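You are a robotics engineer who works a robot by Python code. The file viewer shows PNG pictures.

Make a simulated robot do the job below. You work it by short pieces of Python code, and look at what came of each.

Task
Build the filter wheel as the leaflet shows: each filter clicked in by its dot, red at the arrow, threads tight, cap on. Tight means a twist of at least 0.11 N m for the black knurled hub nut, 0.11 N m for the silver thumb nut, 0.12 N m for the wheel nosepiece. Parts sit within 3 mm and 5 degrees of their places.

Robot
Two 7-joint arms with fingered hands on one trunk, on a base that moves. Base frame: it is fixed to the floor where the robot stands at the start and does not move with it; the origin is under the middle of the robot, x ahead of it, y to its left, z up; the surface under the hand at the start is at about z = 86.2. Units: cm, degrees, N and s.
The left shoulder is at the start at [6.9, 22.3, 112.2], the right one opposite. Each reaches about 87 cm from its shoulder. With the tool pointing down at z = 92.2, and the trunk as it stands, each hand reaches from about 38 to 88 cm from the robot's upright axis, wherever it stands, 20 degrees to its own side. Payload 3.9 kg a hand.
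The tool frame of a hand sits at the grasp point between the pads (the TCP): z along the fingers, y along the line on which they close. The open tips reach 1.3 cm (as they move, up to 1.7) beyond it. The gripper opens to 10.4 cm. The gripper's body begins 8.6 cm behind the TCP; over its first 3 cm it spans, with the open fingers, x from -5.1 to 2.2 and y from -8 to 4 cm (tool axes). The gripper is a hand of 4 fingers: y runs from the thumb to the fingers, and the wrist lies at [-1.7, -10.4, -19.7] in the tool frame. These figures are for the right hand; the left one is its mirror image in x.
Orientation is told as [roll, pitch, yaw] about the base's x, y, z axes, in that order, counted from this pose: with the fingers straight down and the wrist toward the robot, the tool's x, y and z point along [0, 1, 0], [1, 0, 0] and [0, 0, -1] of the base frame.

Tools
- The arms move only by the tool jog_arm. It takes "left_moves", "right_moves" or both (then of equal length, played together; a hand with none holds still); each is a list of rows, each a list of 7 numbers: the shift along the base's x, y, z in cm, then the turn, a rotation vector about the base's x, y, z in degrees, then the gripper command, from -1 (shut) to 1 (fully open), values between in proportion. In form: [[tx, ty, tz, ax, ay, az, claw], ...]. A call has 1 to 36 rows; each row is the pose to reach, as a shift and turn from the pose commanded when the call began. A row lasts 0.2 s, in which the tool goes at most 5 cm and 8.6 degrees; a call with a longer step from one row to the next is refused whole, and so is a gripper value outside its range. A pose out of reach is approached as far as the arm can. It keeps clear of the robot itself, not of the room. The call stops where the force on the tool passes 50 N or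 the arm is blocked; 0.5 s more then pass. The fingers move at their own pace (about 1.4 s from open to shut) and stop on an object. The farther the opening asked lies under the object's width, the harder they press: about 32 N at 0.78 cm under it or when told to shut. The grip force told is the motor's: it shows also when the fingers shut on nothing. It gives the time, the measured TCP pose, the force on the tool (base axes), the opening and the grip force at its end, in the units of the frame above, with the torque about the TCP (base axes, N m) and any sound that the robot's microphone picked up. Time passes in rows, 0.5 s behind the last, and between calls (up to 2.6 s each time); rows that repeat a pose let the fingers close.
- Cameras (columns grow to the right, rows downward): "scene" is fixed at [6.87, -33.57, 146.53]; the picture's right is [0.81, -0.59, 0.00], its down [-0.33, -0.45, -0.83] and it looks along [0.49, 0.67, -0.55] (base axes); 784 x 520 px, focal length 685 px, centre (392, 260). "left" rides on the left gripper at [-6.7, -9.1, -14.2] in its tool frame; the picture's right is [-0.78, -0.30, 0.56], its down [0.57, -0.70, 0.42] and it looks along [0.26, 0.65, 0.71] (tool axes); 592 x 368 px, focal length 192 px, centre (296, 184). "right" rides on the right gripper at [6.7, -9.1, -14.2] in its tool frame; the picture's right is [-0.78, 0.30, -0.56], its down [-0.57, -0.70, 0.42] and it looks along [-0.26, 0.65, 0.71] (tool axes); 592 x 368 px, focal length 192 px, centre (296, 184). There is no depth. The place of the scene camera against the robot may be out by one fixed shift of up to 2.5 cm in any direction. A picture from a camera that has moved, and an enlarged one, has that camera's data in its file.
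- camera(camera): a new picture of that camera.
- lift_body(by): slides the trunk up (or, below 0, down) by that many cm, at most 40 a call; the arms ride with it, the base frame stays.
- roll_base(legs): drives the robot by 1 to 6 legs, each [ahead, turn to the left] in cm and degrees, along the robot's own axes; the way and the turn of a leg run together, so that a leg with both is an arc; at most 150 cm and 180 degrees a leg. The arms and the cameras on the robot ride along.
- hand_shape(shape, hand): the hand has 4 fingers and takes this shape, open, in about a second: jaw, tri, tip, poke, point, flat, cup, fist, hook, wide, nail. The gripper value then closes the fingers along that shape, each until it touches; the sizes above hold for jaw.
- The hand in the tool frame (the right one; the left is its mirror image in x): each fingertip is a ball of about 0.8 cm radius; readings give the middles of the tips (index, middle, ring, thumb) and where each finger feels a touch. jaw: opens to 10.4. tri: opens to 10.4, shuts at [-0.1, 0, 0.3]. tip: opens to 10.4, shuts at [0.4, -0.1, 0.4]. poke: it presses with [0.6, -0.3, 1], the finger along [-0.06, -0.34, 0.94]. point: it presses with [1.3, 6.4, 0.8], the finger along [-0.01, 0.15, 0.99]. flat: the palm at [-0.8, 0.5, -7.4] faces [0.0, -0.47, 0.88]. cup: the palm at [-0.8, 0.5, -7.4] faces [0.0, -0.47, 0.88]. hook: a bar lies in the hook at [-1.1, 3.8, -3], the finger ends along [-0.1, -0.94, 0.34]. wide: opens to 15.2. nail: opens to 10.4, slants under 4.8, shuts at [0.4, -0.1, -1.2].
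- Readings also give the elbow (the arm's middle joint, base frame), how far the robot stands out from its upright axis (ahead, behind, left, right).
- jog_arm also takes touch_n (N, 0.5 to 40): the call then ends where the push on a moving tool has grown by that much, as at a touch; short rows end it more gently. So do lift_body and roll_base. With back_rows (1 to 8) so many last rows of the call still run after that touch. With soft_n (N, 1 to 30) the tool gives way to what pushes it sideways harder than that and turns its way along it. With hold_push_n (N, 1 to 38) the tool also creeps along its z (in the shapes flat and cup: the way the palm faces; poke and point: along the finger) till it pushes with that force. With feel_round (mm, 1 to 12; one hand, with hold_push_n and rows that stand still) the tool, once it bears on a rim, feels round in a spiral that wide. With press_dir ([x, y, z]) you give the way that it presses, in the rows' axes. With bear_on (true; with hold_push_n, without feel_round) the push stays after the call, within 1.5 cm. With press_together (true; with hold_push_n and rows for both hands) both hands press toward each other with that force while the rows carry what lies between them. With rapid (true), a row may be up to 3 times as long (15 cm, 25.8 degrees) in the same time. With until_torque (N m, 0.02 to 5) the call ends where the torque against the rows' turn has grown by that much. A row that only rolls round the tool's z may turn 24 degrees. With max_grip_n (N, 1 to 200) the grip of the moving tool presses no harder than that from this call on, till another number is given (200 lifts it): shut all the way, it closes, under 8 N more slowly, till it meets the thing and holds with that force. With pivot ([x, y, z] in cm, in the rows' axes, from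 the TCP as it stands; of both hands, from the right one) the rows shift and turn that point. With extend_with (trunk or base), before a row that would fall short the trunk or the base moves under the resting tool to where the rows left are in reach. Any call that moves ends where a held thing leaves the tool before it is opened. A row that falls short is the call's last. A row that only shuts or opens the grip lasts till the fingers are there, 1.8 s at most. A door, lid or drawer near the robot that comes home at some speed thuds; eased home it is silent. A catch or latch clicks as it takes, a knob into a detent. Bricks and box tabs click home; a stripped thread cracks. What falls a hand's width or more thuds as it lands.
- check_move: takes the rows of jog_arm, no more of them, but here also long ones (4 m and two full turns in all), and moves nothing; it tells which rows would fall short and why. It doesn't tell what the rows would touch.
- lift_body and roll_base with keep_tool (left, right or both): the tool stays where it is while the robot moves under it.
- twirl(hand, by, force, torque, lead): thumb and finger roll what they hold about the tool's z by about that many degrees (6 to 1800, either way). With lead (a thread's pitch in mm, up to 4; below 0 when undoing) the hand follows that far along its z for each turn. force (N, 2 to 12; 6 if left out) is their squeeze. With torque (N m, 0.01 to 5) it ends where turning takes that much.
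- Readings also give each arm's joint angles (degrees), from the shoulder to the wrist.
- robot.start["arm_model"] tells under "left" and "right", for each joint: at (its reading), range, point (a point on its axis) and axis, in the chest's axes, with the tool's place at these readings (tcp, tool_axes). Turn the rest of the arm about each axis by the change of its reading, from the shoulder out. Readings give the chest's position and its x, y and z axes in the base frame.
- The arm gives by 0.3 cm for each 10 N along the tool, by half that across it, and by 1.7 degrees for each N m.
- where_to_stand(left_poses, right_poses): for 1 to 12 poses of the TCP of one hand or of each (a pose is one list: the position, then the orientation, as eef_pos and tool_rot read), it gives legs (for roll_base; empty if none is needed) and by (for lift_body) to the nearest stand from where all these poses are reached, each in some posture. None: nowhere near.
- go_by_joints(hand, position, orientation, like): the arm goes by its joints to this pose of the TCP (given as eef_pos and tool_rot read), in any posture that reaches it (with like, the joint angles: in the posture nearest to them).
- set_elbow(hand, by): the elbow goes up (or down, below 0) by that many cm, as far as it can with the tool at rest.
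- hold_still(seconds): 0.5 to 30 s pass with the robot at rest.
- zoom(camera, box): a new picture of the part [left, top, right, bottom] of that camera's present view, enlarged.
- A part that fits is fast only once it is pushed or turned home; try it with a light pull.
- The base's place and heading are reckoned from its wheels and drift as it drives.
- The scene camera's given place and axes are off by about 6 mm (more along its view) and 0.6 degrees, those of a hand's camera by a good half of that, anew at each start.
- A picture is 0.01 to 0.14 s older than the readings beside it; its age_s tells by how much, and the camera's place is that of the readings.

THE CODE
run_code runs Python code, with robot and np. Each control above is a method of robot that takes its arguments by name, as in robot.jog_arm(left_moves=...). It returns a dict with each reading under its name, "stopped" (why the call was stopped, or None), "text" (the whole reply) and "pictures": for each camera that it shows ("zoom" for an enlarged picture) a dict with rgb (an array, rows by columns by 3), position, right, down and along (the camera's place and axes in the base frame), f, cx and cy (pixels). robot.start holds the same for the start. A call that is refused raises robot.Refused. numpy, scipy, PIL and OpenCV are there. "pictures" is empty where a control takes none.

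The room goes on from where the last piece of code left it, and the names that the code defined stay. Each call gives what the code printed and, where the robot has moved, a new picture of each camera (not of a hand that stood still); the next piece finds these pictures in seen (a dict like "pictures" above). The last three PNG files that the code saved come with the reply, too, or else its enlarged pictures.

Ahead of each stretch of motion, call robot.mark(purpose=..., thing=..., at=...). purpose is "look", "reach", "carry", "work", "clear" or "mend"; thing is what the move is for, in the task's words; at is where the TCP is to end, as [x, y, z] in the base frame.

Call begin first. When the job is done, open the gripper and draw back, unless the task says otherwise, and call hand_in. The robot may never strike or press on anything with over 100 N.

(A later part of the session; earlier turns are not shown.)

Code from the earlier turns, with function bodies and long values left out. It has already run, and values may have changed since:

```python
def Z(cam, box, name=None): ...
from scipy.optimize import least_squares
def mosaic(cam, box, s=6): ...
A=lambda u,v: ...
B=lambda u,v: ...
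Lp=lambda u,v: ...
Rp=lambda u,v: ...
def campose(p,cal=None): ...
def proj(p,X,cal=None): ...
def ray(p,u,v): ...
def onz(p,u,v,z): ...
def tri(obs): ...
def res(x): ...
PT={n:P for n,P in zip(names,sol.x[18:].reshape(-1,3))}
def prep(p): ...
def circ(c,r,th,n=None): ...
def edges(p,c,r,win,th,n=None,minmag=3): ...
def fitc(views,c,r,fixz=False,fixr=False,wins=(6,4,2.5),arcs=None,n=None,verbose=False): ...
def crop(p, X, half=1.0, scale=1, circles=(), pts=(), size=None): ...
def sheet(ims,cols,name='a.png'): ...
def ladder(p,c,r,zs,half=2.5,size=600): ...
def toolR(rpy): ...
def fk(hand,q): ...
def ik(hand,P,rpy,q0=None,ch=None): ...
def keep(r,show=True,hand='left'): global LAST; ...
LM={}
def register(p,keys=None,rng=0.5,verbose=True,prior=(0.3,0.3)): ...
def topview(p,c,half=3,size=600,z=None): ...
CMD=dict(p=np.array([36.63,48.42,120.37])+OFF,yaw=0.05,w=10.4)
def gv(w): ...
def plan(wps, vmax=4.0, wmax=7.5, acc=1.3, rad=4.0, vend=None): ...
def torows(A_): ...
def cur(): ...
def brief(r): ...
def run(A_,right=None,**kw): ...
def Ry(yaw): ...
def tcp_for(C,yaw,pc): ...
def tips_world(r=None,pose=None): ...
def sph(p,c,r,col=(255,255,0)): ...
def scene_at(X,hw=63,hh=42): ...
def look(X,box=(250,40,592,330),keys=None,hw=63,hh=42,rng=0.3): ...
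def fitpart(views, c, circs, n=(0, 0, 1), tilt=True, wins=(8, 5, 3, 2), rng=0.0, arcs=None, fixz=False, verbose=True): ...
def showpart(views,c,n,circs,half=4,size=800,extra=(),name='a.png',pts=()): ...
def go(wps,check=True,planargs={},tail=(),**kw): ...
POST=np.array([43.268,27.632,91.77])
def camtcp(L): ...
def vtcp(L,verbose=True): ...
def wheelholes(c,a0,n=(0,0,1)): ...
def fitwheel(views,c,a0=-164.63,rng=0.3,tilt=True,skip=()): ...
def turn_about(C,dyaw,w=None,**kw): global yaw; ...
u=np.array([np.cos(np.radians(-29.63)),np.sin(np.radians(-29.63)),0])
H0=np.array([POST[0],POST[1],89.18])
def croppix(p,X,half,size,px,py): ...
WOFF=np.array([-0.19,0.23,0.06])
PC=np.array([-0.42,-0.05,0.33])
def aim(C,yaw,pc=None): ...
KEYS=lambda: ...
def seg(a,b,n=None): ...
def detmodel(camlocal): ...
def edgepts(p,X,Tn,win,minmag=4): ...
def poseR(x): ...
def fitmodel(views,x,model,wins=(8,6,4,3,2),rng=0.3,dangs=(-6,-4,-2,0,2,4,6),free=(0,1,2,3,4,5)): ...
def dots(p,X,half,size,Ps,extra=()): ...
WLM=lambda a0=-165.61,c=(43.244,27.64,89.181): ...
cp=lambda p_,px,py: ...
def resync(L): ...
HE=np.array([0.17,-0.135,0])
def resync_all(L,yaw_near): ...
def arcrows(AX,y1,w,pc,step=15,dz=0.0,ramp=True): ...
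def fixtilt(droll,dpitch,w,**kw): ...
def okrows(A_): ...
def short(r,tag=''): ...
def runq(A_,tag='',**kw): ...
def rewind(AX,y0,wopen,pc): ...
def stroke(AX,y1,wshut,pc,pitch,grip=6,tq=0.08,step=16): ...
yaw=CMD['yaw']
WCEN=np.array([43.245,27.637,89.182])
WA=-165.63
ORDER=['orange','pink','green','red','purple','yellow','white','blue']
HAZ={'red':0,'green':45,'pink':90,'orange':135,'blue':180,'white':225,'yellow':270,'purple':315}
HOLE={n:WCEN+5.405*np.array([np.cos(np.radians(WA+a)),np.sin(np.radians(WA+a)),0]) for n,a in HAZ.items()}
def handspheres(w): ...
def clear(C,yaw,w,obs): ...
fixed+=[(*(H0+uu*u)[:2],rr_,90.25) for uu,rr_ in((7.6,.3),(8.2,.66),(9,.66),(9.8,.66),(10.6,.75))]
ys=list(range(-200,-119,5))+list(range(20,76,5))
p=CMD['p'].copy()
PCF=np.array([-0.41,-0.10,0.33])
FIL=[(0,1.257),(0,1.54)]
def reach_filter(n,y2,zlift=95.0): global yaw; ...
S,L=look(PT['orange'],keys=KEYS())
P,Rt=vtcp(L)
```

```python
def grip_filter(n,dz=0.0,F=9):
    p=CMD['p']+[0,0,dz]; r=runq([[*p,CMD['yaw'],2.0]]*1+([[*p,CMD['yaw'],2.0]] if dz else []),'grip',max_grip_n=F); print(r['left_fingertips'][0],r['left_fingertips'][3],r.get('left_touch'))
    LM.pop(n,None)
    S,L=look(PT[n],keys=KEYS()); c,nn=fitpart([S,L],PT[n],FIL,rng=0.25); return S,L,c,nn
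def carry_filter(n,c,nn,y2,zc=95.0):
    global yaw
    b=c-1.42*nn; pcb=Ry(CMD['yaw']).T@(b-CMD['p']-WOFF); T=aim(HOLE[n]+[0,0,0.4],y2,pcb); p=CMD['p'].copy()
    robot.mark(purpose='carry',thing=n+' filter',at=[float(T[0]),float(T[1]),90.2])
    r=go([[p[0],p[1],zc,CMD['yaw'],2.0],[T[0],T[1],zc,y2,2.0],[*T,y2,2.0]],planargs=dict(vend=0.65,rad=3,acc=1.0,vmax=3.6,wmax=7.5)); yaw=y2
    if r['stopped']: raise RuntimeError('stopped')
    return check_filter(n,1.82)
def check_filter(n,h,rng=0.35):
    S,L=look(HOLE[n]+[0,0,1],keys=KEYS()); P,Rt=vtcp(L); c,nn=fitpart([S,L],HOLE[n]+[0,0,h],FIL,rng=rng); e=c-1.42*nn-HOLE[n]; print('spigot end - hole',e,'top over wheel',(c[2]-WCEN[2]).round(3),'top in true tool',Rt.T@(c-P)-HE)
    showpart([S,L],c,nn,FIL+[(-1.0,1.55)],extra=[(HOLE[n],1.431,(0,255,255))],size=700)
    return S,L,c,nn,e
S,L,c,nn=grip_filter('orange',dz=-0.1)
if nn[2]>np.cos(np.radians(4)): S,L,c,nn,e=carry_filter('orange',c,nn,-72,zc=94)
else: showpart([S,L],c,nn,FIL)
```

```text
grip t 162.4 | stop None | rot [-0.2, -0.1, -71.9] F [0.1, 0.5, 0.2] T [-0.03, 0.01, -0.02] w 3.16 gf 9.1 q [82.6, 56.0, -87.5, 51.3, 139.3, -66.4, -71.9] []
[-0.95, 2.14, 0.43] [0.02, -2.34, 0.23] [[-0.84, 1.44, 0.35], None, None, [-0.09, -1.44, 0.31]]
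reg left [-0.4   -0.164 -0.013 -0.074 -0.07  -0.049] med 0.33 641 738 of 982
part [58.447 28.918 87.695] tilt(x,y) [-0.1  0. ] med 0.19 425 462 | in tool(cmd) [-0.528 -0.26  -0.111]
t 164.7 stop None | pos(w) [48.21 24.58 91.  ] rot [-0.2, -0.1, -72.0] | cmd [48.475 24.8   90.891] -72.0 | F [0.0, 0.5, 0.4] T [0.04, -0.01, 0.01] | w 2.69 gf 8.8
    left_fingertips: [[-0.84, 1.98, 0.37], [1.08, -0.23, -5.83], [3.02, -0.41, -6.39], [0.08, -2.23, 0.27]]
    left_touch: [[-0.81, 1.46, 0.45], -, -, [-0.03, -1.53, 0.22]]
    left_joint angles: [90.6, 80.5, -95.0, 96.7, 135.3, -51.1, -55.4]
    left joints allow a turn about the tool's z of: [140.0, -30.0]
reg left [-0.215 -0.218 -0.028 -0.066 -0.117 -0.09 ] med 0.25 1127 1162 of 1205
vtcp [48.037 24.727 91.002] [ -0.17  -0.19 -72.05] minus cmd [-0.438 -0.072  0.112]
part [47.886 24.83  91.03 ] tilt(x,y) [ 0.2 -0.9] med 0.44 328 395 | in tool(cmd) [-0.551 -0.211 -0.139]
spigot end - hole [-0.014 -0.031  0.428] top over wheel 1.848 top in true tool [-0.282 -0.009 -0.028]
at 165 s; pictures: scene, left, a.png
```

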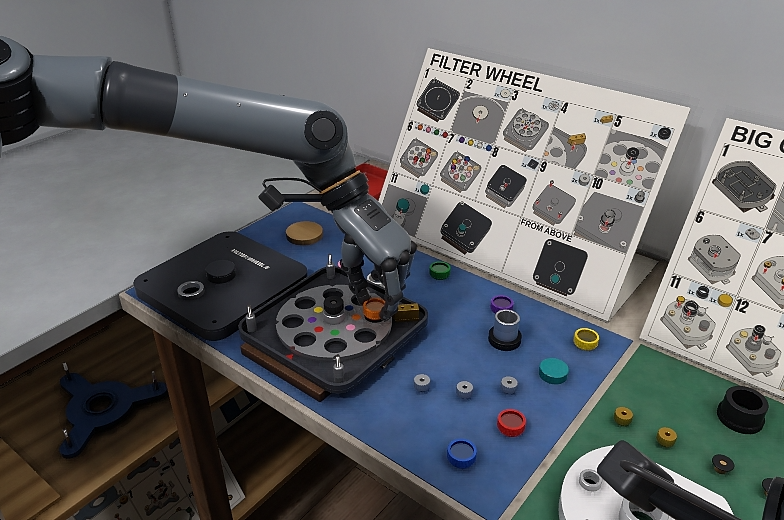

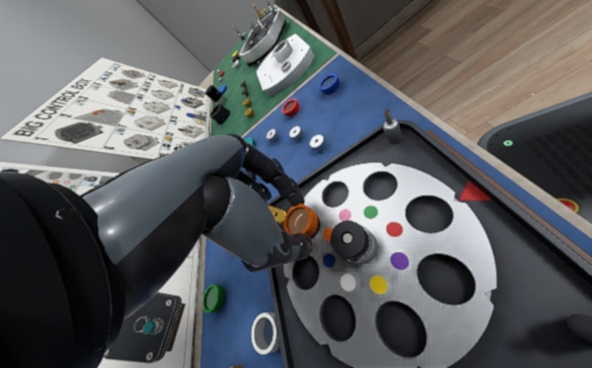

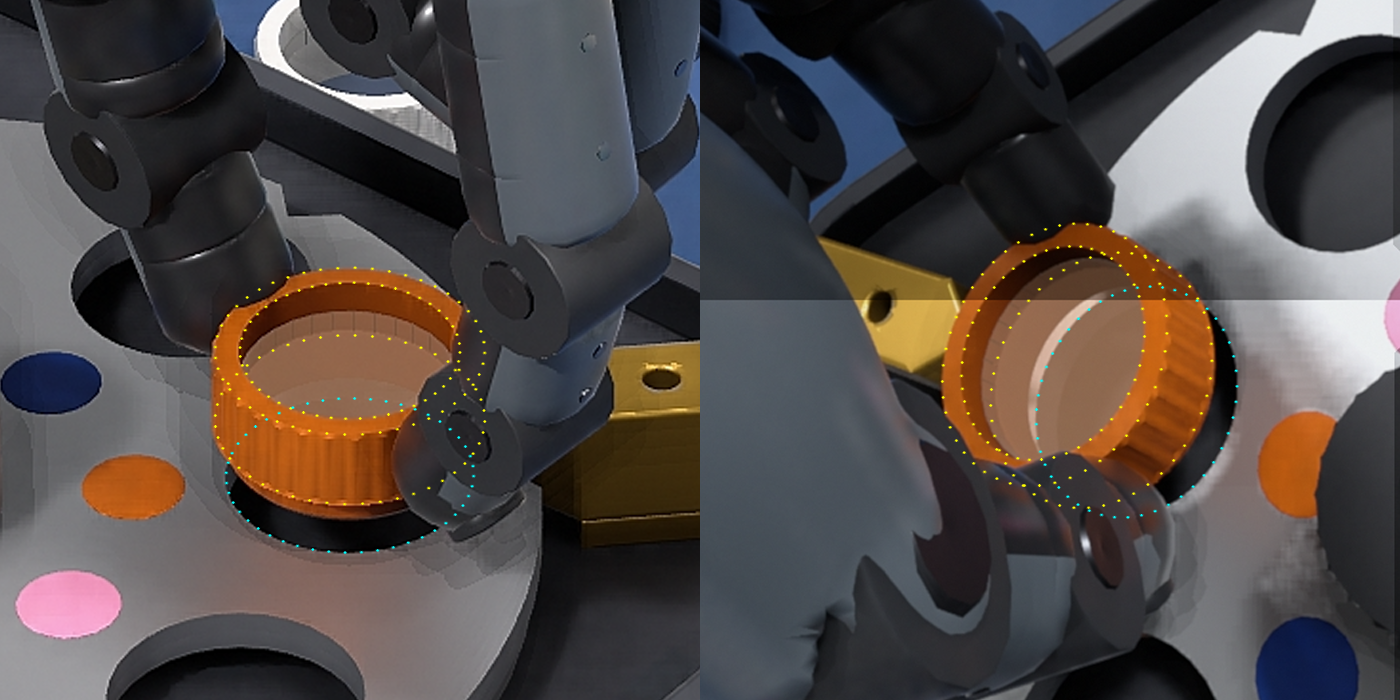

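```python
p=CMD['p']-[e[0],e[1],0]
r=run([[p[0],p[1],p[2]-dz,yaw,2.0] for dz in (0.12,0.28,0.44,0.58,0.7,0.82,0.92,1.0)],touch_n=4)
S,L,c,nn,e=check_filter('orange',1.15,rng=0.12)
```

```text
!! CMD uncertain
t 166.8 stop stopped in row 8 (left hand): the force on the tool changed by as much as was asked; the commanded pose now lies on the row's line, as far along as the tool got | pos(w) [48.38 24.7  90.31] rot [-0.2, -0.1, -71.9] | cmd [48.489 24.83  89.891] -72.0 | F [-0.7, -0.7, 0.9] T [0.01, 0.01, 0.01] | w 2.79 gf 8.5
    left_fingertips: [[-0.84, 1.98, 0.37], [1.08, -0.23, -5.83], [3.06, -0.35, -6.41], [0.11, -2.2, 0.16]]
    left_touch: [[-0.74, 1.45, 0.41], -, -, [-0.1, -1.53, 0.32]]
    left_joint angles: [89.6, 80.0, -94.8, 96.2, 135.1, -50.7, -55.8]
    left joints allow a turn about the tool's z of: [140.0, -30.0]
    stopped in row 8 (left hand): the force on the tool changed by as much as was asked; the commanded pose now lies on the row's line, as far along as the tool got
reg left [-0.303 -0.194 -0.121 -0.081  0.047 -0.169] med 0.4 798 1063 of 1198
vtcp [48.172 24.773 90.309] [ -0.18  -0.19 -72.1 ] minus cmd [-0.317 -0.058  0.418]
part [47.979 24.897 90.375] tilt(x,y) [ 0.9 -1. ] med 0.21 349 404 | in tool(cmd) [-0.465 -0.221 -0.484]
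spigot end - hole [ 0.06   0.039 -0.227] top over wheel 1.193 top in true tool [-0.316 -0.043 -0.066]
at 167 s; pictures: scene, left, a.png
```

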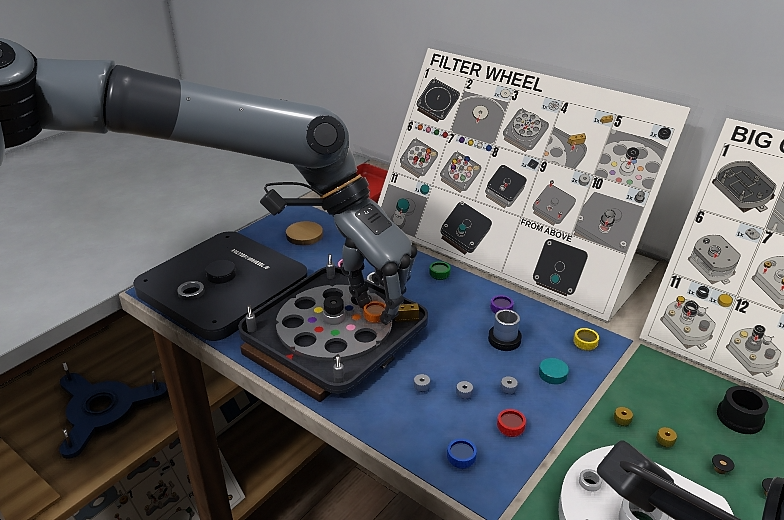

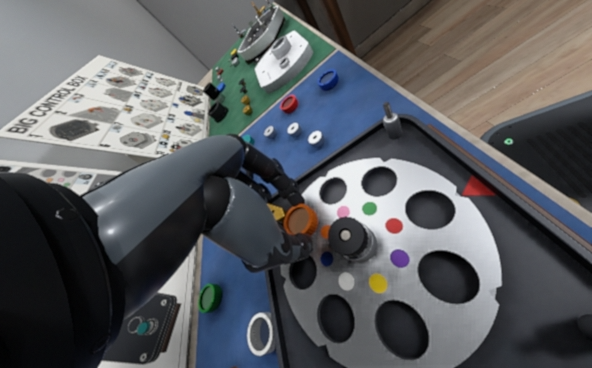

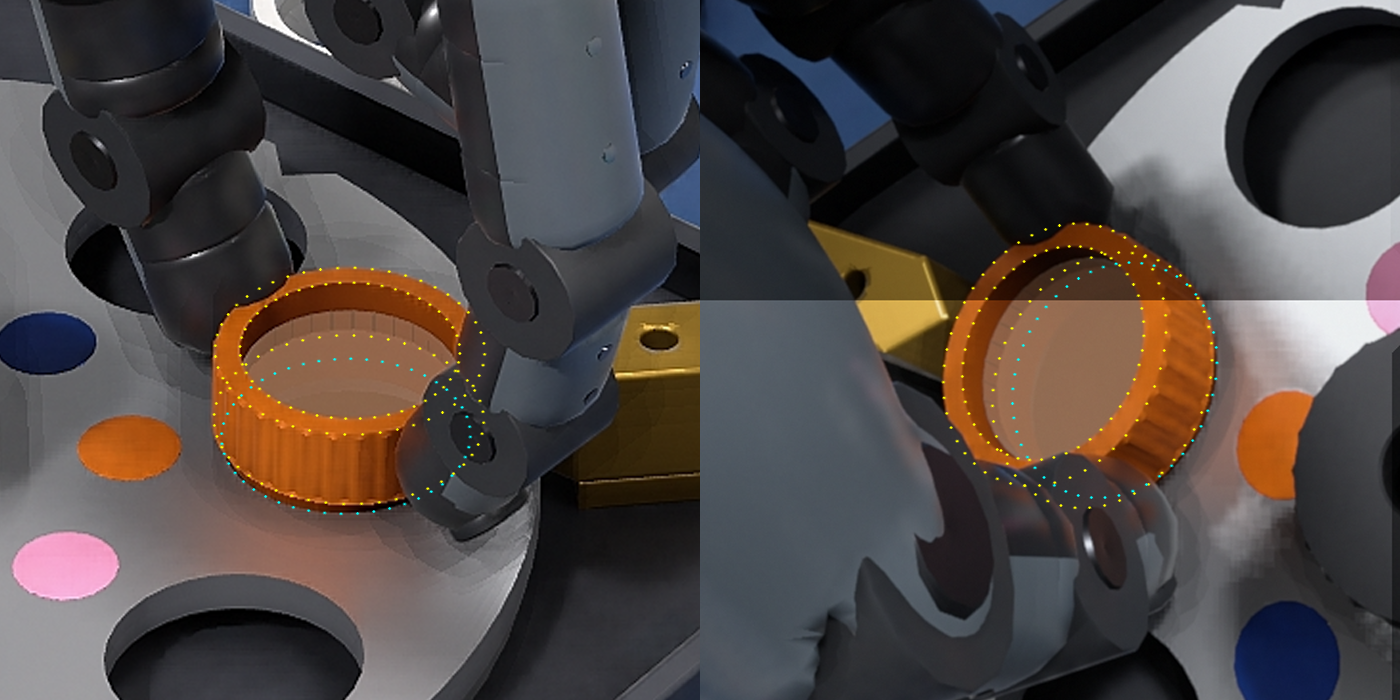

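```python
P,Rt=resync(L)
x,hs,nn_=fitwheel([scene_at(WCEN,80,55),L],WCEN,rng=0,a0=WA,skip=(3,))
def press_filter(n,c,F=16,wopen=3.7,wp=1.1):
    y=CMD['yaw']; p=CMD['p'].copy()
    robot.mark(purpose='work',thing=n+' filter',at=[float(p[0]),float(p[1]),91.2])
    T=aim([c[0],c[1],c[2]+0.8+0.25],y,[-0.39,-0.08,0.39])
    runq([[*p,y,wopen],[p[0],p[1],p[2]+0.6,y,wopen],[*T,y,wopen],[*T,y,wp]],'over')
    r=run([[T[0],T[1],T[2]-dz,y,wp] for dz in np.arange(0.2,1.7,0.2)],touch_n=F); return r
r=press_filter('orange',c)
S,L,c,nn,e=check_filter('orange',1.03,rng=0.12)
```

```text
vtcp [48.172 24.773 90.309] [ -0.18  -0.19 -72.1 ] minus cmd [-0.317 -0.058  0.418]
cmd z -> 90.24754838651923
wheel [43.26  27.649 89.163] tilt [-0.04 -0.02] angle -165.33 med 0.31 1077 1125 | in tool(cmd) [-4.103 -4.296  1.084]
over t 170.1 | stop None | rot [-0.2, -0.1, -72.0] F [0.5, 0.8, 0.0] T [0.01, 0.0, -0.02] w 1.21 gf 0.1 q [90.5, 80.6, -93.9, 96.3, 135.1, -52.1, -54.8] []
!! CMD uncertain
t 172.6 stop stopped in row 8 (left hand): the force on the tool changed by as much as was asked; the commanded pose now lies on the row's line, as far along as the tool got | pos(w) [48.46 24.8  91.22] rot [0.2, -0.6, -71.9] | cmd [48.565 24.711 90.155] -72.0 | F [0.4, 0.6, 3.8] T [0.01, -0.02, 0.0] | w 1.0 gf 0.1
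    left_fingertips: [[-0.82, 1.27, 0.41], [1.02, -0.42, -4.58], [2.99, -0.69, -5.46], [-0.04, -1.37, 0.29]]
    left_touch: [[-0.74, 1.22, 1.22], -, -, [-0.09, -1.5, 1.21]]
    left_joint angles: [89.3, 80.5, -93.2, 96.3, 134.8, -51.3, -55.3]
    left joints allow a turn about the tool's z of: [140.0, -30.0]
    heard: snap
    stopped in row 8 (left hand): the force on the tool changed by as much as was asked; the commanded pose now lies on the row's line, as far along as the tool got
reg left [-0.416 -0.002 -0.056 -0.034 -0.115 -0.145] med 0.52 605 825 of 1195
vtcp [48.327 24.83  91.276] [  0.34  -0.7  -71.94] minus cmd [-0.238  0.118  1.122]
part [47.986 24.987 90.133] tilt(x,y) [-0.8  0.3] med 0.43 227 299 | in tool(cmd) [-0.465 -0.441  0.022]
spigot end - hole [ 0.111  0.097 -0.469] top over wheel 0.951 top in true tool [-0.451 -0.134  1.138]
at 173 s; pictures: scene, left, a.png
```

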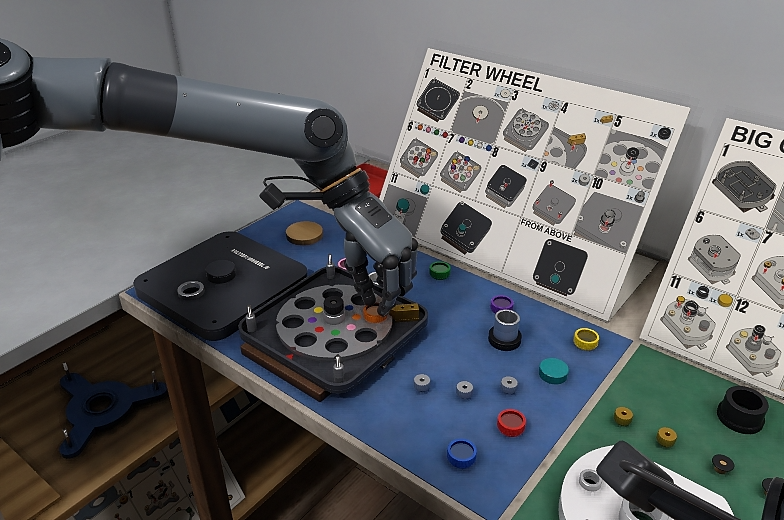

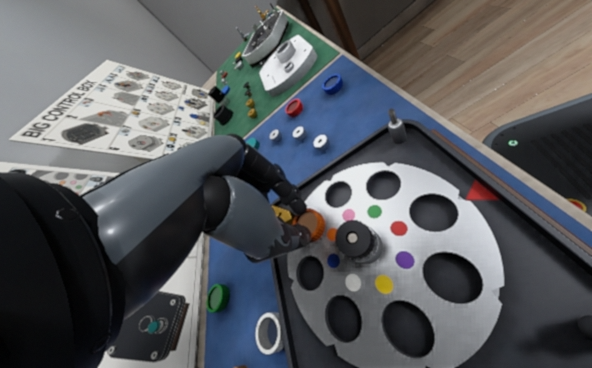

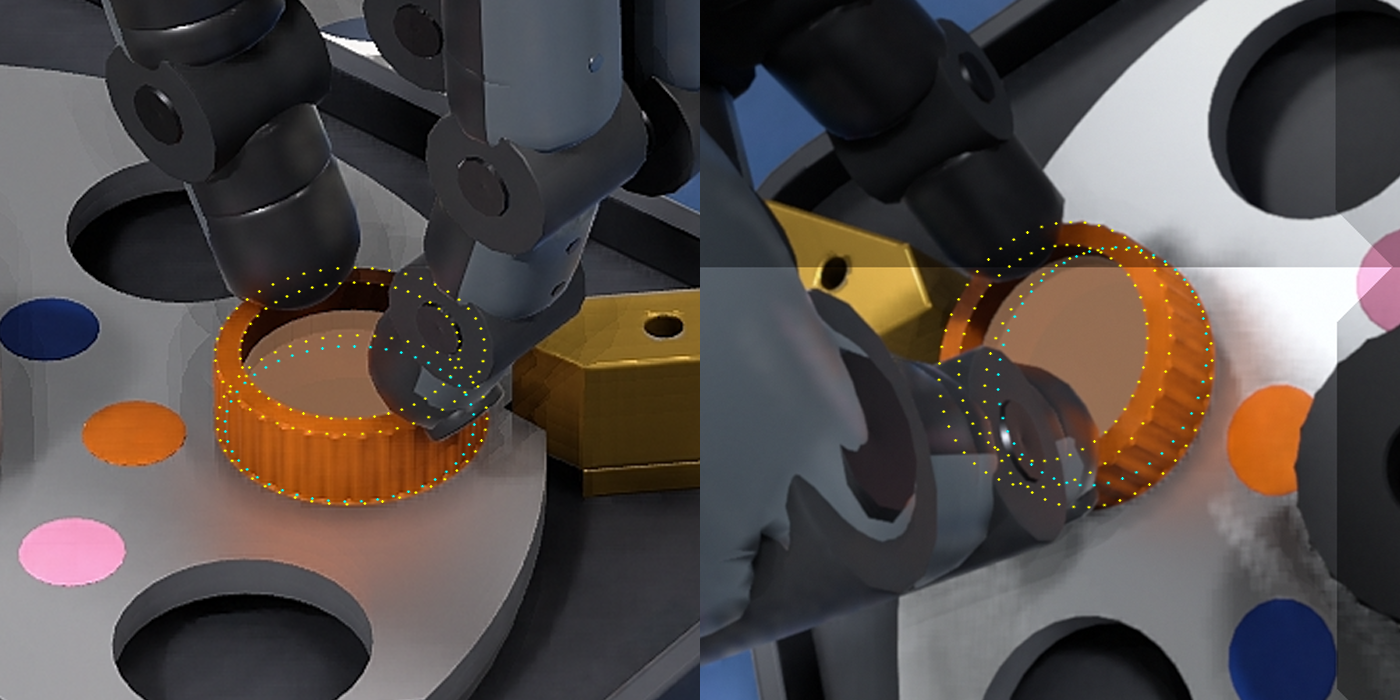

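```python
CMD['p'][2]=91.12; SEATED=['orange']
def wheelcircles(x,skip=()):
    out=[]
    for n,a in HAZ.items():
        if n in skip: continue
        h=np.array([x[0],x[1],89.182])+5.405*np.array([np.cos(np.radians(x[2]+a)),np.sin(np.radians(x[2]+a)),0])
        out+=[(h+[0,0,HF],1.257),(h+[0,0,HF],1.54)] if n in SEATED else [(h,1.431)]
    return out
HF=1.0
def update_wheel(views,skip=()):
    global WA,WCEN,HOLE
    x=np.array([WCEN[0],WCEN[1],WA]); th=np.radians(np.arange(0,360,4.))
    for w in (6,4,3,2):
        cs=wheelcircles(x,skip); E=[(p,i,edges(p,c_,r_,w,th,minmag=4)) for p in views for i,(c_,r_) in enumerate(cs)]
        def f(y):
            cs=wheelcircles(y,skip); return np.r_[np.concatenate([np.sum((proj(p,circ(cs[i][0],cs[i][1],e[0]))-e[1])*e[2],1) for p,i,e in E]),(y[:2]-[43.26,27.635])/0.05]
        s=least_squares(f,x,loss='cauchy',f_scale=0.6); x=s.x
    rr=f(x); WCEN=np.array([x[0],x[1],89.182]); WA=x[2]
    HOLE={n:WCEN+5.405*np.array([np.cos(np.radians(WA+a)),np.sin(np.radians(WA+a)),0]) for n,a in HAZ.items()}
    LM['wheel']=wheelcircles(x,skip); print('wheel',x,'med',np.median(abs(rr)).round(2),(abs(rr)<1).sum(),len(rr))
def scene_wheel():
    S=mosaic('scene',[268,262,398,372]); S['dv']=np.array([.01,.01,.005,0,.007,0]); return S
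def left_view(box=(250,40,592,330),keys=None):
    L=mosaic('left',list(box)); L['dv']=np.r_[-0.25,-0.2,-0.08,0,0,0]; register(L,keys or KEYS(),rng=0.36); L['cmd']=cur(); return L
r=reach_filter('pink',-30,95.3)
Sw=scene_wheel(); update_wheel([Sw]); c,nn=fitpart([Sw],HOLE['orange']+[0,0,1],FIL,tilt=False,wins=(4,3,2),fixz=True)
S=scene_at(PT['pink']); L=left_view(); P,Rt=vtcp(L); print('filter in true tool',Rt.T@(PT['pink']-P)-HE)
c,nn=fitpart([Sw,L],HOLE['orange']+[0,0,1],FIL,wins=(4,3,2))
sheet([crop(p_,PT['pink'],4,size=600) for p_ in (S,L)]+[crop(Sw,HOLE['orange'],5,size=600)],3)
```

```text
t 175.2 stop None | pos(w) [53.28 39.32 87.69] rot [-0.1, 0.1, -30.3] | cmd [53.487 39.291 87.689] -30.0 | F [-0.3, -0.1, 0.3] T [-0.02, 0.0, 0.0] | w 4.06 gf 0.1
    left_fingertips: [[-0.81, 2.72, 0.39], [1.02, -0.42, -4.58], [2.99, -0.69, -5.46], [0.0, -3.06, 0.23]]
    left_joint angles: [87.3, 85.4, -102.5, 89.7, 121.2, -34.1, -23.7]
    left joints allow a turn about the tool's z of: [60.0, -10.0]
wheel [  43.263   27.635 -165.294] med 0.26 788 794
part [47.933 24.911 90.182] tilt(x,y) [0. 0.] med 0.15 239 240 | in tool(cmd) [-15.23    2.38   -2.493]
reg left [-0.21  -0.118 -0.027 -0.002  0.012 -0.08 ] med 0.23 1093 1162 of 1189
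vtcp [53.234 39.329 87.696] [ -0.13   0.01 -30.23] minus cmd [-0.253  0.038  0.007]
filter in true tool [-0.383 -0.006  0.008]
part [47.929 24.908 90.185] tilt(x,y) [ 0.1 -0.1] med 0.14 466 478 | in tool(cmd) [-15.235   2.378  -2.496]
at 175 s; pictures: scene, left, a.png
```

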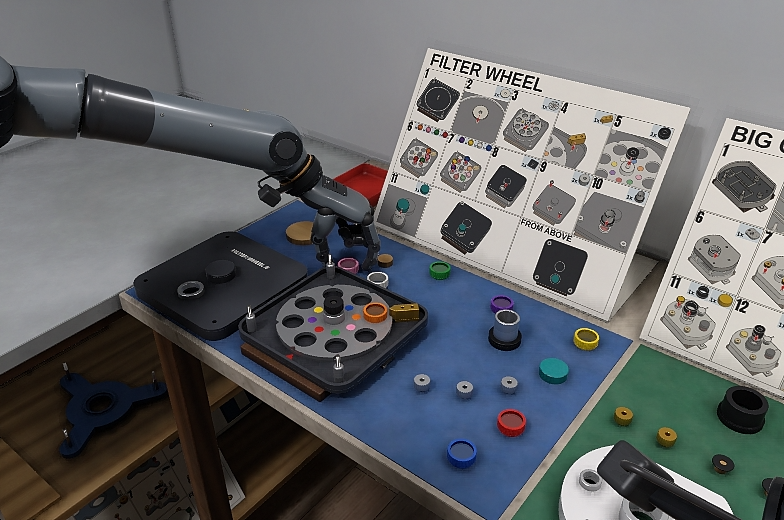

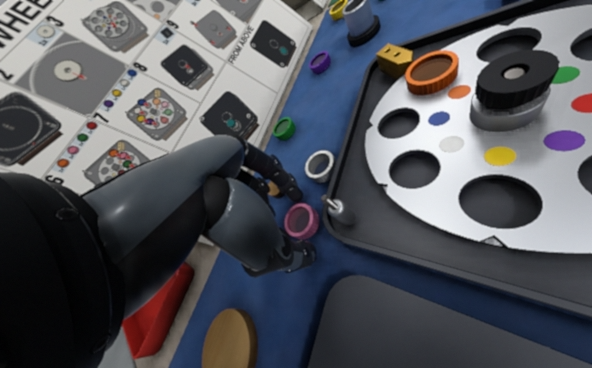

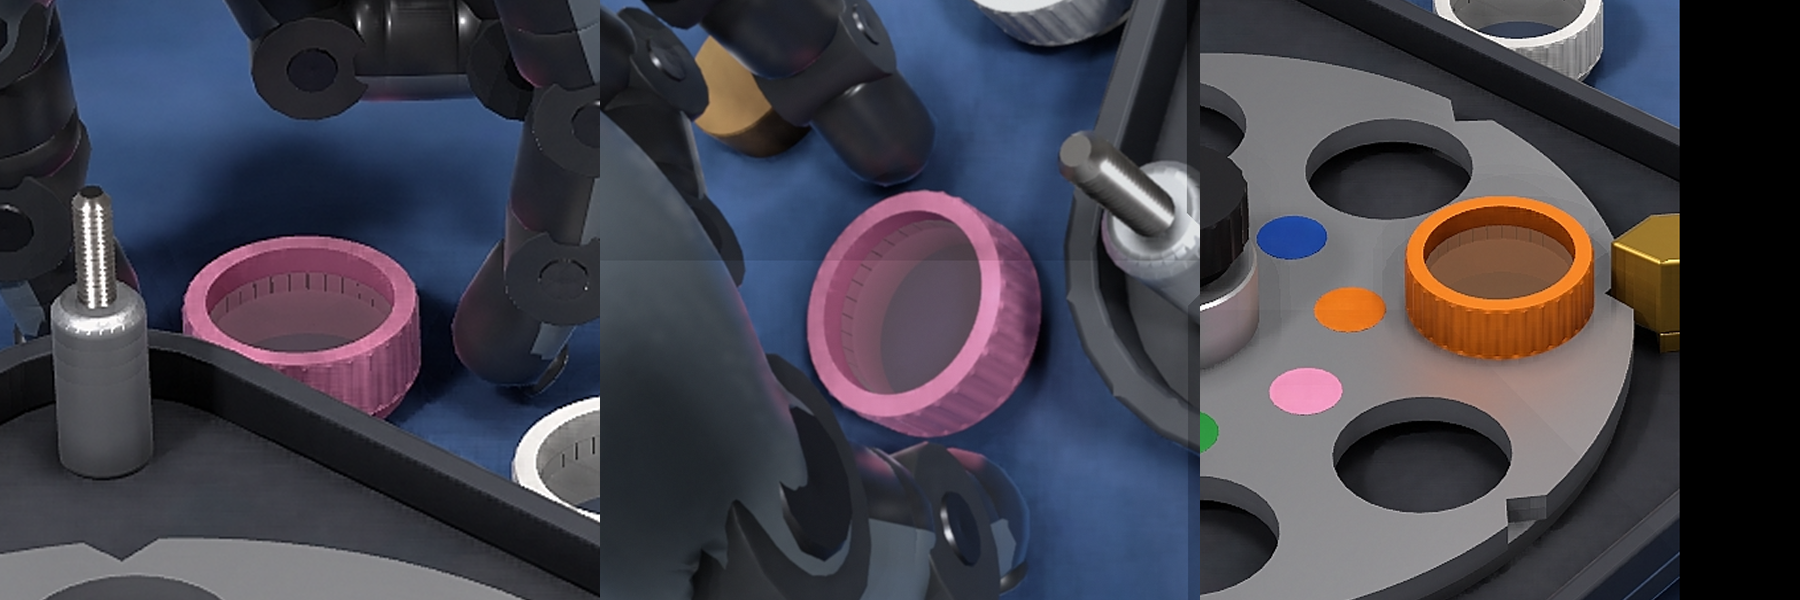

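```python
def check_filter(n,h,rng=0.35):
    Sw=scene_wheel(); update_wheel([Sw],skip=(n,)); S=scene_at(HOLE[n]+[0,0,1]); L=left_view(); P,Rt=vtcp(L)
    c,nn=fitpart([S,L],HOLE[n]+[0,0,h],FIL,rng=rng); e=c-1.42*nn-HOLE[n]; print('spigot end - hole',e,'top over wheel',(c[2]-WCEN[2]).round(3),'top in true tool',Rt.T@(c-P)-HE)
    showpart([S,L],c,nn,FIL+[(-1.0,1.55)],extra=[(HOLE[n],1.431,(0,255,255))],size=600)
    return S,L,c,nn,e
S,L,c,nn=grip_filter('pink')
if nn[2]>np.cos(np.radians(4)): S,L,c,nn,e=carry_filter('pink',c,nn,-25,zc=95.3)
else: showpart([S,L],c,nn,FIL)
```

```text
grip t 176.6 | stop None | rot [0.0, 0.1, -30.3] F [0.3, 0.3, 0.2] T [-0.02, 0.01, -0.01] w 2.68 gf 9.1 q [87.3, 85.4, -102.6, 89.7, 121.2, -34.1, -23.7] []
[-0.76, 1.96, 0.42] [0.15, -2.22, 0.3] [[-0.78, 1.4, 0.44], None, None, [-0.17, -1.58, 0.29]]
reg left [-0.227 -0.12  -0.06   0.003 -0.035 -0.11 ] med 0.27 925 991 of 1020
part [52.968 39.297 87.732] tilt(x,y) [-0.3  0.5] med 0.13 407 444 | in tool(cmd) [-0.254 -0.451 -0.043]
t 179.6 stop None | pos(w) [45.1  22.25 90.9 ] rot [-0.3, 0.1, -25.5] | cmd [45.124 22.44  90.959] -25.0 | F [-0.7, 0.3, -0.3] T [-0.03, -0.01, 0.0] | w 2.73 gf 8.9
    left_fingertips: [[-0.9, 1.86, 0.38], [1.09, -0.33, -5.72], [3.04, -0.47, -6.45], [0.0, -2.19, 0.26]]
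    left_touch: [[-0.77, 1.48, 0.48], -, -, [-0.24, -1.6, 0.31]]
    left_joint angles: [96.5, 92.1, -109.8, 127.7, 68.1, -33.0, 42.1]
    left joints allow a turn about the tool's z of: [10.0, -140.0]
wheel [  43.26    27.635 -165.289] med 0.26 606 626
reg left [-0.192 -0.159 -0.044 -0.052 -0.025 -0.076] med 0.21 920 937 of 1128
vtcp [45.113 22.36  90.81 ] [ -0.27  -0.03 -25.53] minus cmd [-0.011 -0.081 -0.149]
part [44.851 22.272 90.925] tilt(x,y) [0.6 0.3] med 0.31 378 428 | in tool(cmd) [-0.268 -0.176  0.035]
spigot end - hole [ 0.205 -0.142  0.323] top over wheel 1.743 top in true tool [-0.363 -0.064 -0.114]
at 180 s; pictures: scene, left, a.png
```

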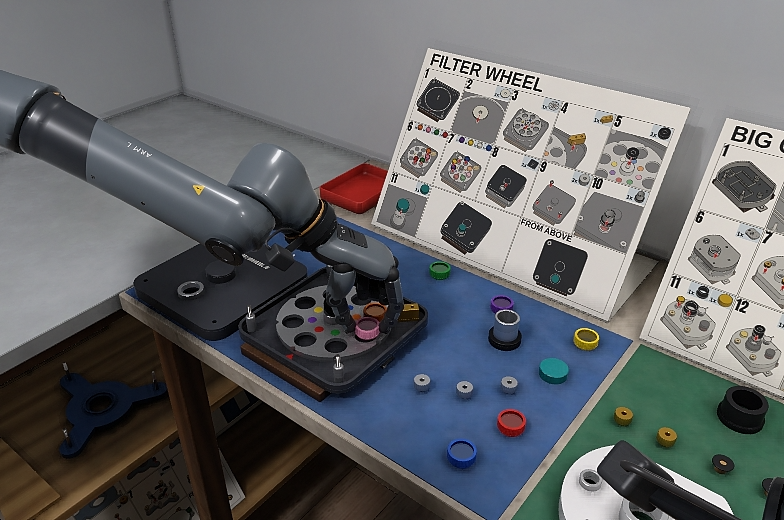

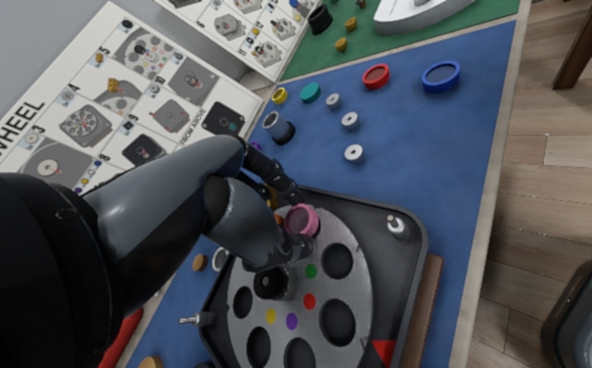

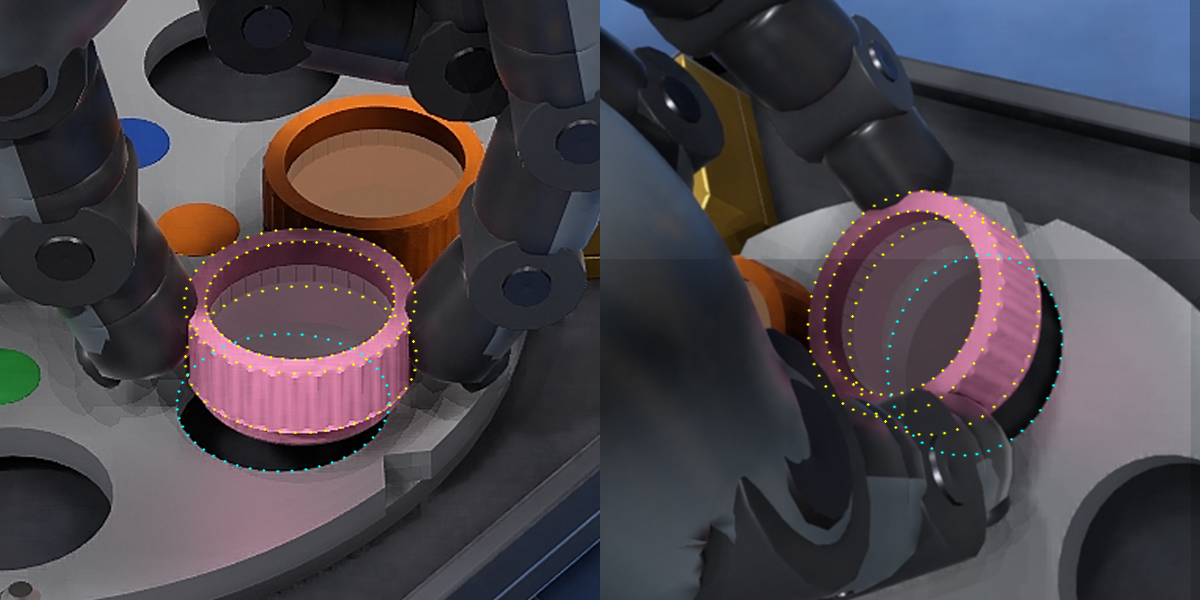

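```python
p=CMD['p']-[e[0],e[1],0.12]
r=runq([[*p,yaw,2.0]],'align')
S,L,c,nn,e=check_filter('pink',1.65,rng=0.2)
```

```text
align t 180.1 | stop None | rot [-0.3, 0.1, -25.5] F [-0.9, -0.1, 0.8] T [-0.02, -0.02, 0.0] w 2.73 gf 9.1 q [96.3, 92.6, -110.0, 128.1, 67.7, -32.8, 42.1] []
wheel [  43.26    27.635 -165.288] med 0.27 558 577
reg left [-0.09  -0.107 -0.11  -0.074 -0.034 -0.078] med 0.19 921 935 of 1119
vtcp [44.931 22.472 90.708] [ -0.26  -0.05 -25.54] minus cmd [ 0.011 -0.11  -0.131]
part [44.628 22.381 90.832] tilt(x,y) [-0.3  0.4] med 0.56 305 419 | in tool(cmd) [-0.306 -0.179  0.007]
spigot end - hole [ 0.002 -0.036  0.23 ] top over wheel 1.65 top in true tool [-0.383 -0.098 -0.123]
at 180 s; pictures: scene, a.png
```

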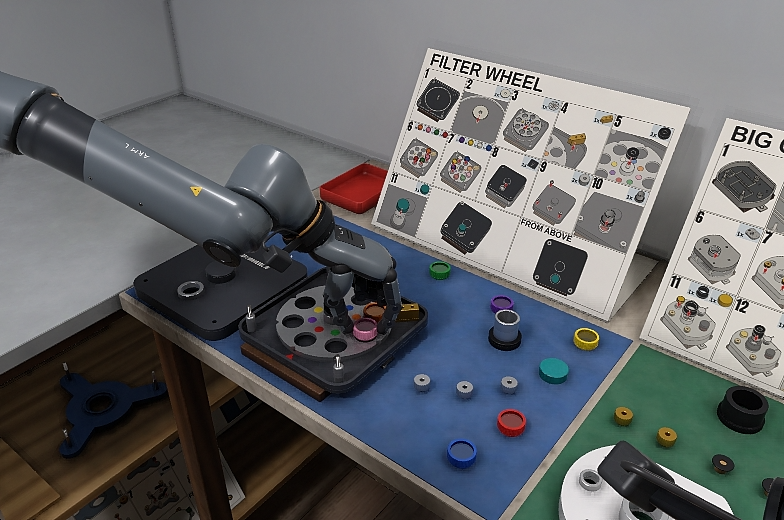

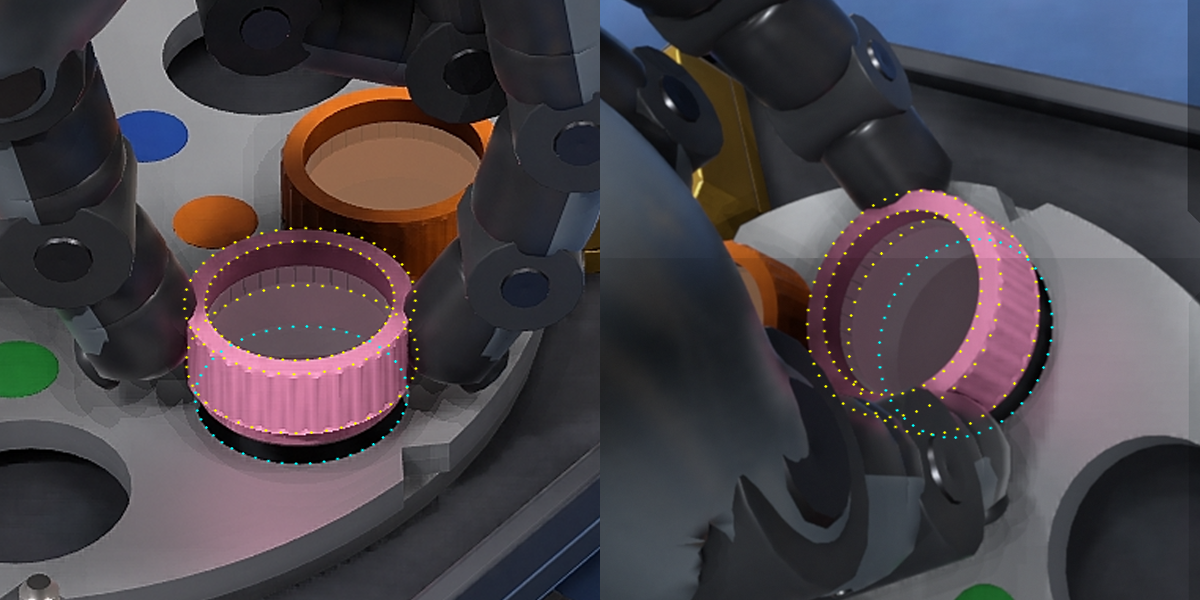

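```python
def lower_filter(n,e):
    p=CMD['p']-[e[0],e[1],0]; D=e[2]+0.38
    r=run([[p[0],p[1],p[2]-dz,CMD['yaw'],2.0] for dz in np.linspace(0,D,max(3,int(D/0.13))+1)[1:]],touch_n=3)
    zc=CMD['p'][2]
    S,L,c,nn,e=check_filter(n,1.22,rng=0.12); P,Rt=vtcp(L,False)
    if r['stopped']: CMD['p'][2]=P[2]-WOFF[2]
    return S,L,c,nn,e,P+Rt@HE
def press_filter(n,c,Ptrue,F=15,wopen=3.7,wp=1.1):
    y=CMD['yaw']; p=CMD['p'].copy()
    robot.mark(purpose='work',thing=n+' filter',at=[float(p[0]),float(p[1]),91.2])
    T=p+(np.array([c[0],c[1],c[2]+0.8+0.25])-Ry(y)@np.array([-0.41,-0.07,0.39])-Ptrue)
    runq([[*p,y,wopen],[p[0],p[1],p[2]+0.7,y,wopen],[*T,y,(wopen+wp)/2],[*T,y,wp]],'over')
    r=run([[T[0],T[1],T[2]-dz,y,wp] for dz in np.arange(0.2,1.7,0.2)],touch_n=F)
    if r['stopped']: CMD['p'][2]=r['left_eef_pos'][2]-0.06-0.03*r['left_ft_force'][2]
    if 'snap' in r['text']: SEATED.append(n)
    return r
S,L,c,nn,e,Pt=lower_filter('pink',e)
if e[2]<-0.05 and np.hypot(e[0],e[1])<0.13:
    r=press_filter('pink',c,Pt); print(SEATED)
```

```text
!! CMD uncertain
t 181.5 stop stopped in row 4 (left hand): the force on the tool changed by as much as was asked; the commanded pose now lies on the row's line, as far along as the tool got | pos(w) [44.94 22.49 90.5 ] rot [-0.3, 0.1, -25.5] | cmd [44.917 22.619 90.229] -25.0 | F [-0.5, 0.1, 0.7] T [0.02, 0.0, 0.01] | w 2.77 gf 8.7
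    left_fingertips: [[-0.96, 2.01, 0.36], [1.09, -0.33, -5.72], [3.04, -0.47, -6.45], [0.02, -2.15, 0.24]]
    left_touch: [[-0.68, 1.51, 0.38], -, -, [-0.26, -1.64, 0.26]]
    left_joint angles: [95.8, 92.6, -109.9, 128.1, 67.1, -32.6, 42.4]
    left joints allow a turn about the tool's z of: [10.0, -140.0]
    stopped in row 4 (left hand): the force on the tool changed by as much as was asked; the commanded pose now lies on the row's line, as far along as the tool got
wheel [  43.26    27.634 -165.284] med 0.32 533 571
reg left [-0.099 -0.213 -0.028 -0.092 -0.056 -0.184] med 0.21 914 928 of 1105
vtcp [44.797 22.565 90.396] [ -0.26  -0.02 -25.55] minus cmd [-0.12  -0.054  0.166]
part [44.559 22.462 90.535] tilt(x,y) [ 1.2 -0.8] med 0.21 397 431 | in tool(cmd) [-0.293 -0.258 -0.306]
spigot end - hole [-0.104  0.075 -0.067] top over wheel 1.353 top in true tool [-0.366 -0.035 -0.138]
over t 185.1 | stop None | rot [0.1, 0.0, -25.6] F [-0.6, -0.3, 0.0] T [0.02, 0.01, 0.0] w 1.15 gf 0.1 q [97.3, 93.6, -108.8, 128.7, 70.0, -34.5, 40.5] []
t 187.2 stop None | pos(w) [44.96 22.59 91.38] rot [0.2, -0.9, -25.5] | cmd [44.965 22.647 90.316] -25.0 | F [1.0, 1.0, 12.7] T [-0.17, -0.05, 0.01] | w 1.17 gf 0.0
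    left_fingertips: [[-0.79, 1.03, 0.28], [1.12, -0.21, -4.59], [2.94, -0.7, -5.46], [-0.02, -1.59, 0.29]]
    left_touch: [[-1.21, 1.01, 1.19], -, -, -]
    left_joint angles: [95.6, 93.1, -108.9, 128.2, 67.1, -32.8, 42.3]
    left joints allow a turn about the tool's z of: [10.0, -140.0]
    heard: snap
['orange', 'pink']
at 187 s; pictures: scene, left, a.png
```

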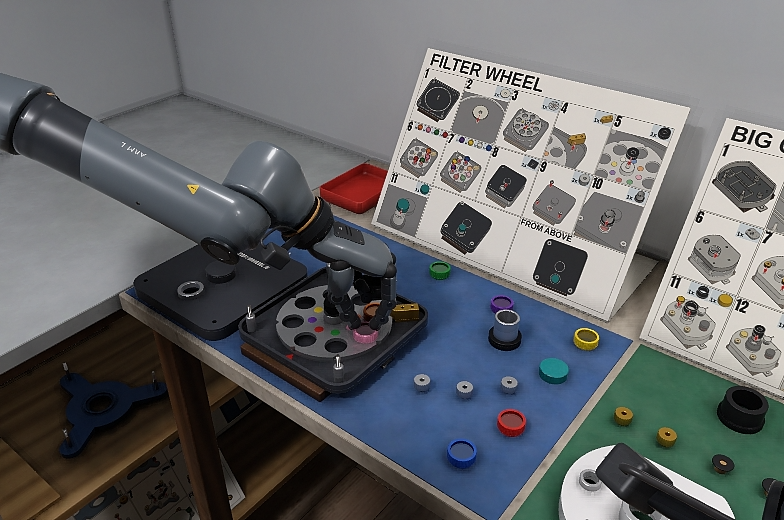

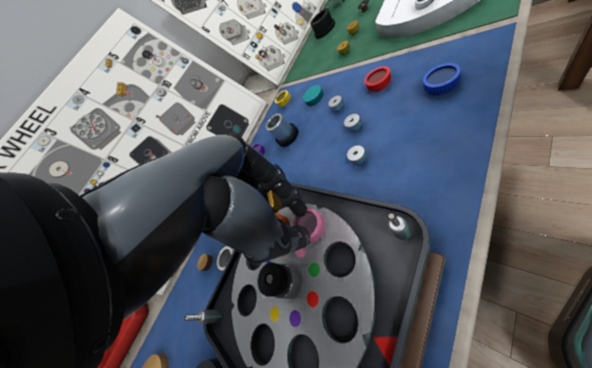

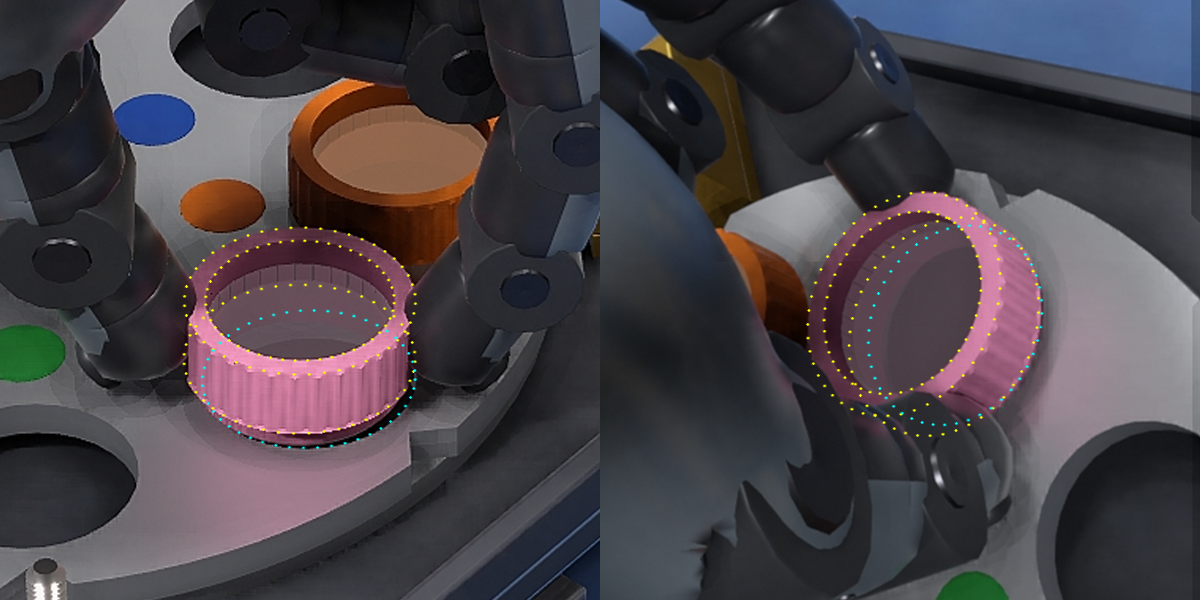

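```python
def reach_filter(n,y2,zlift=95.0,up=0.0,via=()):
    global yaw
    p=CMD['p'].copy(); T=aim(PT[n]-[0,0,0.27-up],y2,PCF); y0=CMD['yaw']
    robot.mark(purpose='reach',thing=n+' filter',at=[float(a) for a in T])
    r=go([[p[0],p[1],zlift,y0,CMD['w']]]+[list(v) for v in via]+[[T[0],T[1],zlift-1.5,y2,4.1],[*T,y2,4.1]],planargs=dict(vend=0.65,rad=3,acc=1.1,wmax=8)); yaw=y2
    return r
def at_filter(n,last):
    Sw=scene_wheel(); update_wheel([Sw]); S=scene_at(PT[n]); L=left_view(); P,Rt=vtcp(L); d=Rt.T@(PT[n]-P)-HE; print('filter in true tool',d)
    c,nn=fitpart([Sw],HOLE[last]+[0,0,1],FIL,wins=(4,3,2),fixz=True); print(last,'off its hole if 1.0 high:',c-HOLE[last])
    sheet([crop(p_,PT[n],4,size=500) for p_ in (S,L)]+[crop(Sw,HOLE[last],4.5,size=500)],3); return d
r=reach_filter('green',-55,95.0,up=0.4)
r=keep(robot.set_elbow(hand='left',by=-8),False); brief(r); print(r['left_elbow'])
d=at_filter('green','pink')
```

```text
t 190.0 stop None | pos(w) [63.97 30.14 88.27] rot [0.2, -0.3, -55.3] | cmd [64.151 30.153 88.085] -55.0 | F [0.4, 0.1, -0.1] T [0.02, -0.02, 0.03] | w 3.8 gf 0.1
    left_fingertips: [[-0.94, 2.67, 0.58], [1.12, -0.21, -4.59], [2.94, -0.7, -5.46], [0.14, -2.86, 0.23]]
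    left_joint angles: [79.9, 47.3, -77.8, 36.4, 127.8, -63.7, -59.5]
    left joints allow a turn about the tool's z of: [0.0, -40.0]
t 192.1 stop None | pos(w) [64.1  30.5  88.21] rot [-0.2, -0.6, -55.1] | cmd [64.151 30.153 88.085] -55.0 | F [0.1, 0.1, 0.6] T [0.0, -0.02, 0.01] | w 3.85 gf 0.0
    left_fingertips: [[-0.94, 2.67, 0.58], [1.12, -0.21, -4.59], [2.94, -0.7, -5.46], [0.14, -2.86, 0.23]]
    left_joint angles: [64.3, 31.6, -7.9, 36.9, 62.7, -82.3, -57.2]
[25.42, 31.4, 106.03]
wheel [  43.263   27.619 -165.186] med 0.21 879 885
reg left [-0.156 -0.283 -0.187 -0.229  0.003 -0.086] med 0.25 626 727 of 842
vtcp [63.93  30.295 88.148] [ -0.27  -0.73 -55.16] minus cmd [-0.221  0.142  0.063]
filter in true tool [-0.502 -0.024  0.463]
part [44.646 22.395 90.182] tilt(x,y) [0.  0.1] med 0.12 240 240 | in tool(cmd) [-20.427  -4.833  -2.097]
pink off its hole if 1.0 high: [0.001 0.001 1.   ]
at 192 s; pictures: scene, left, a.png
```

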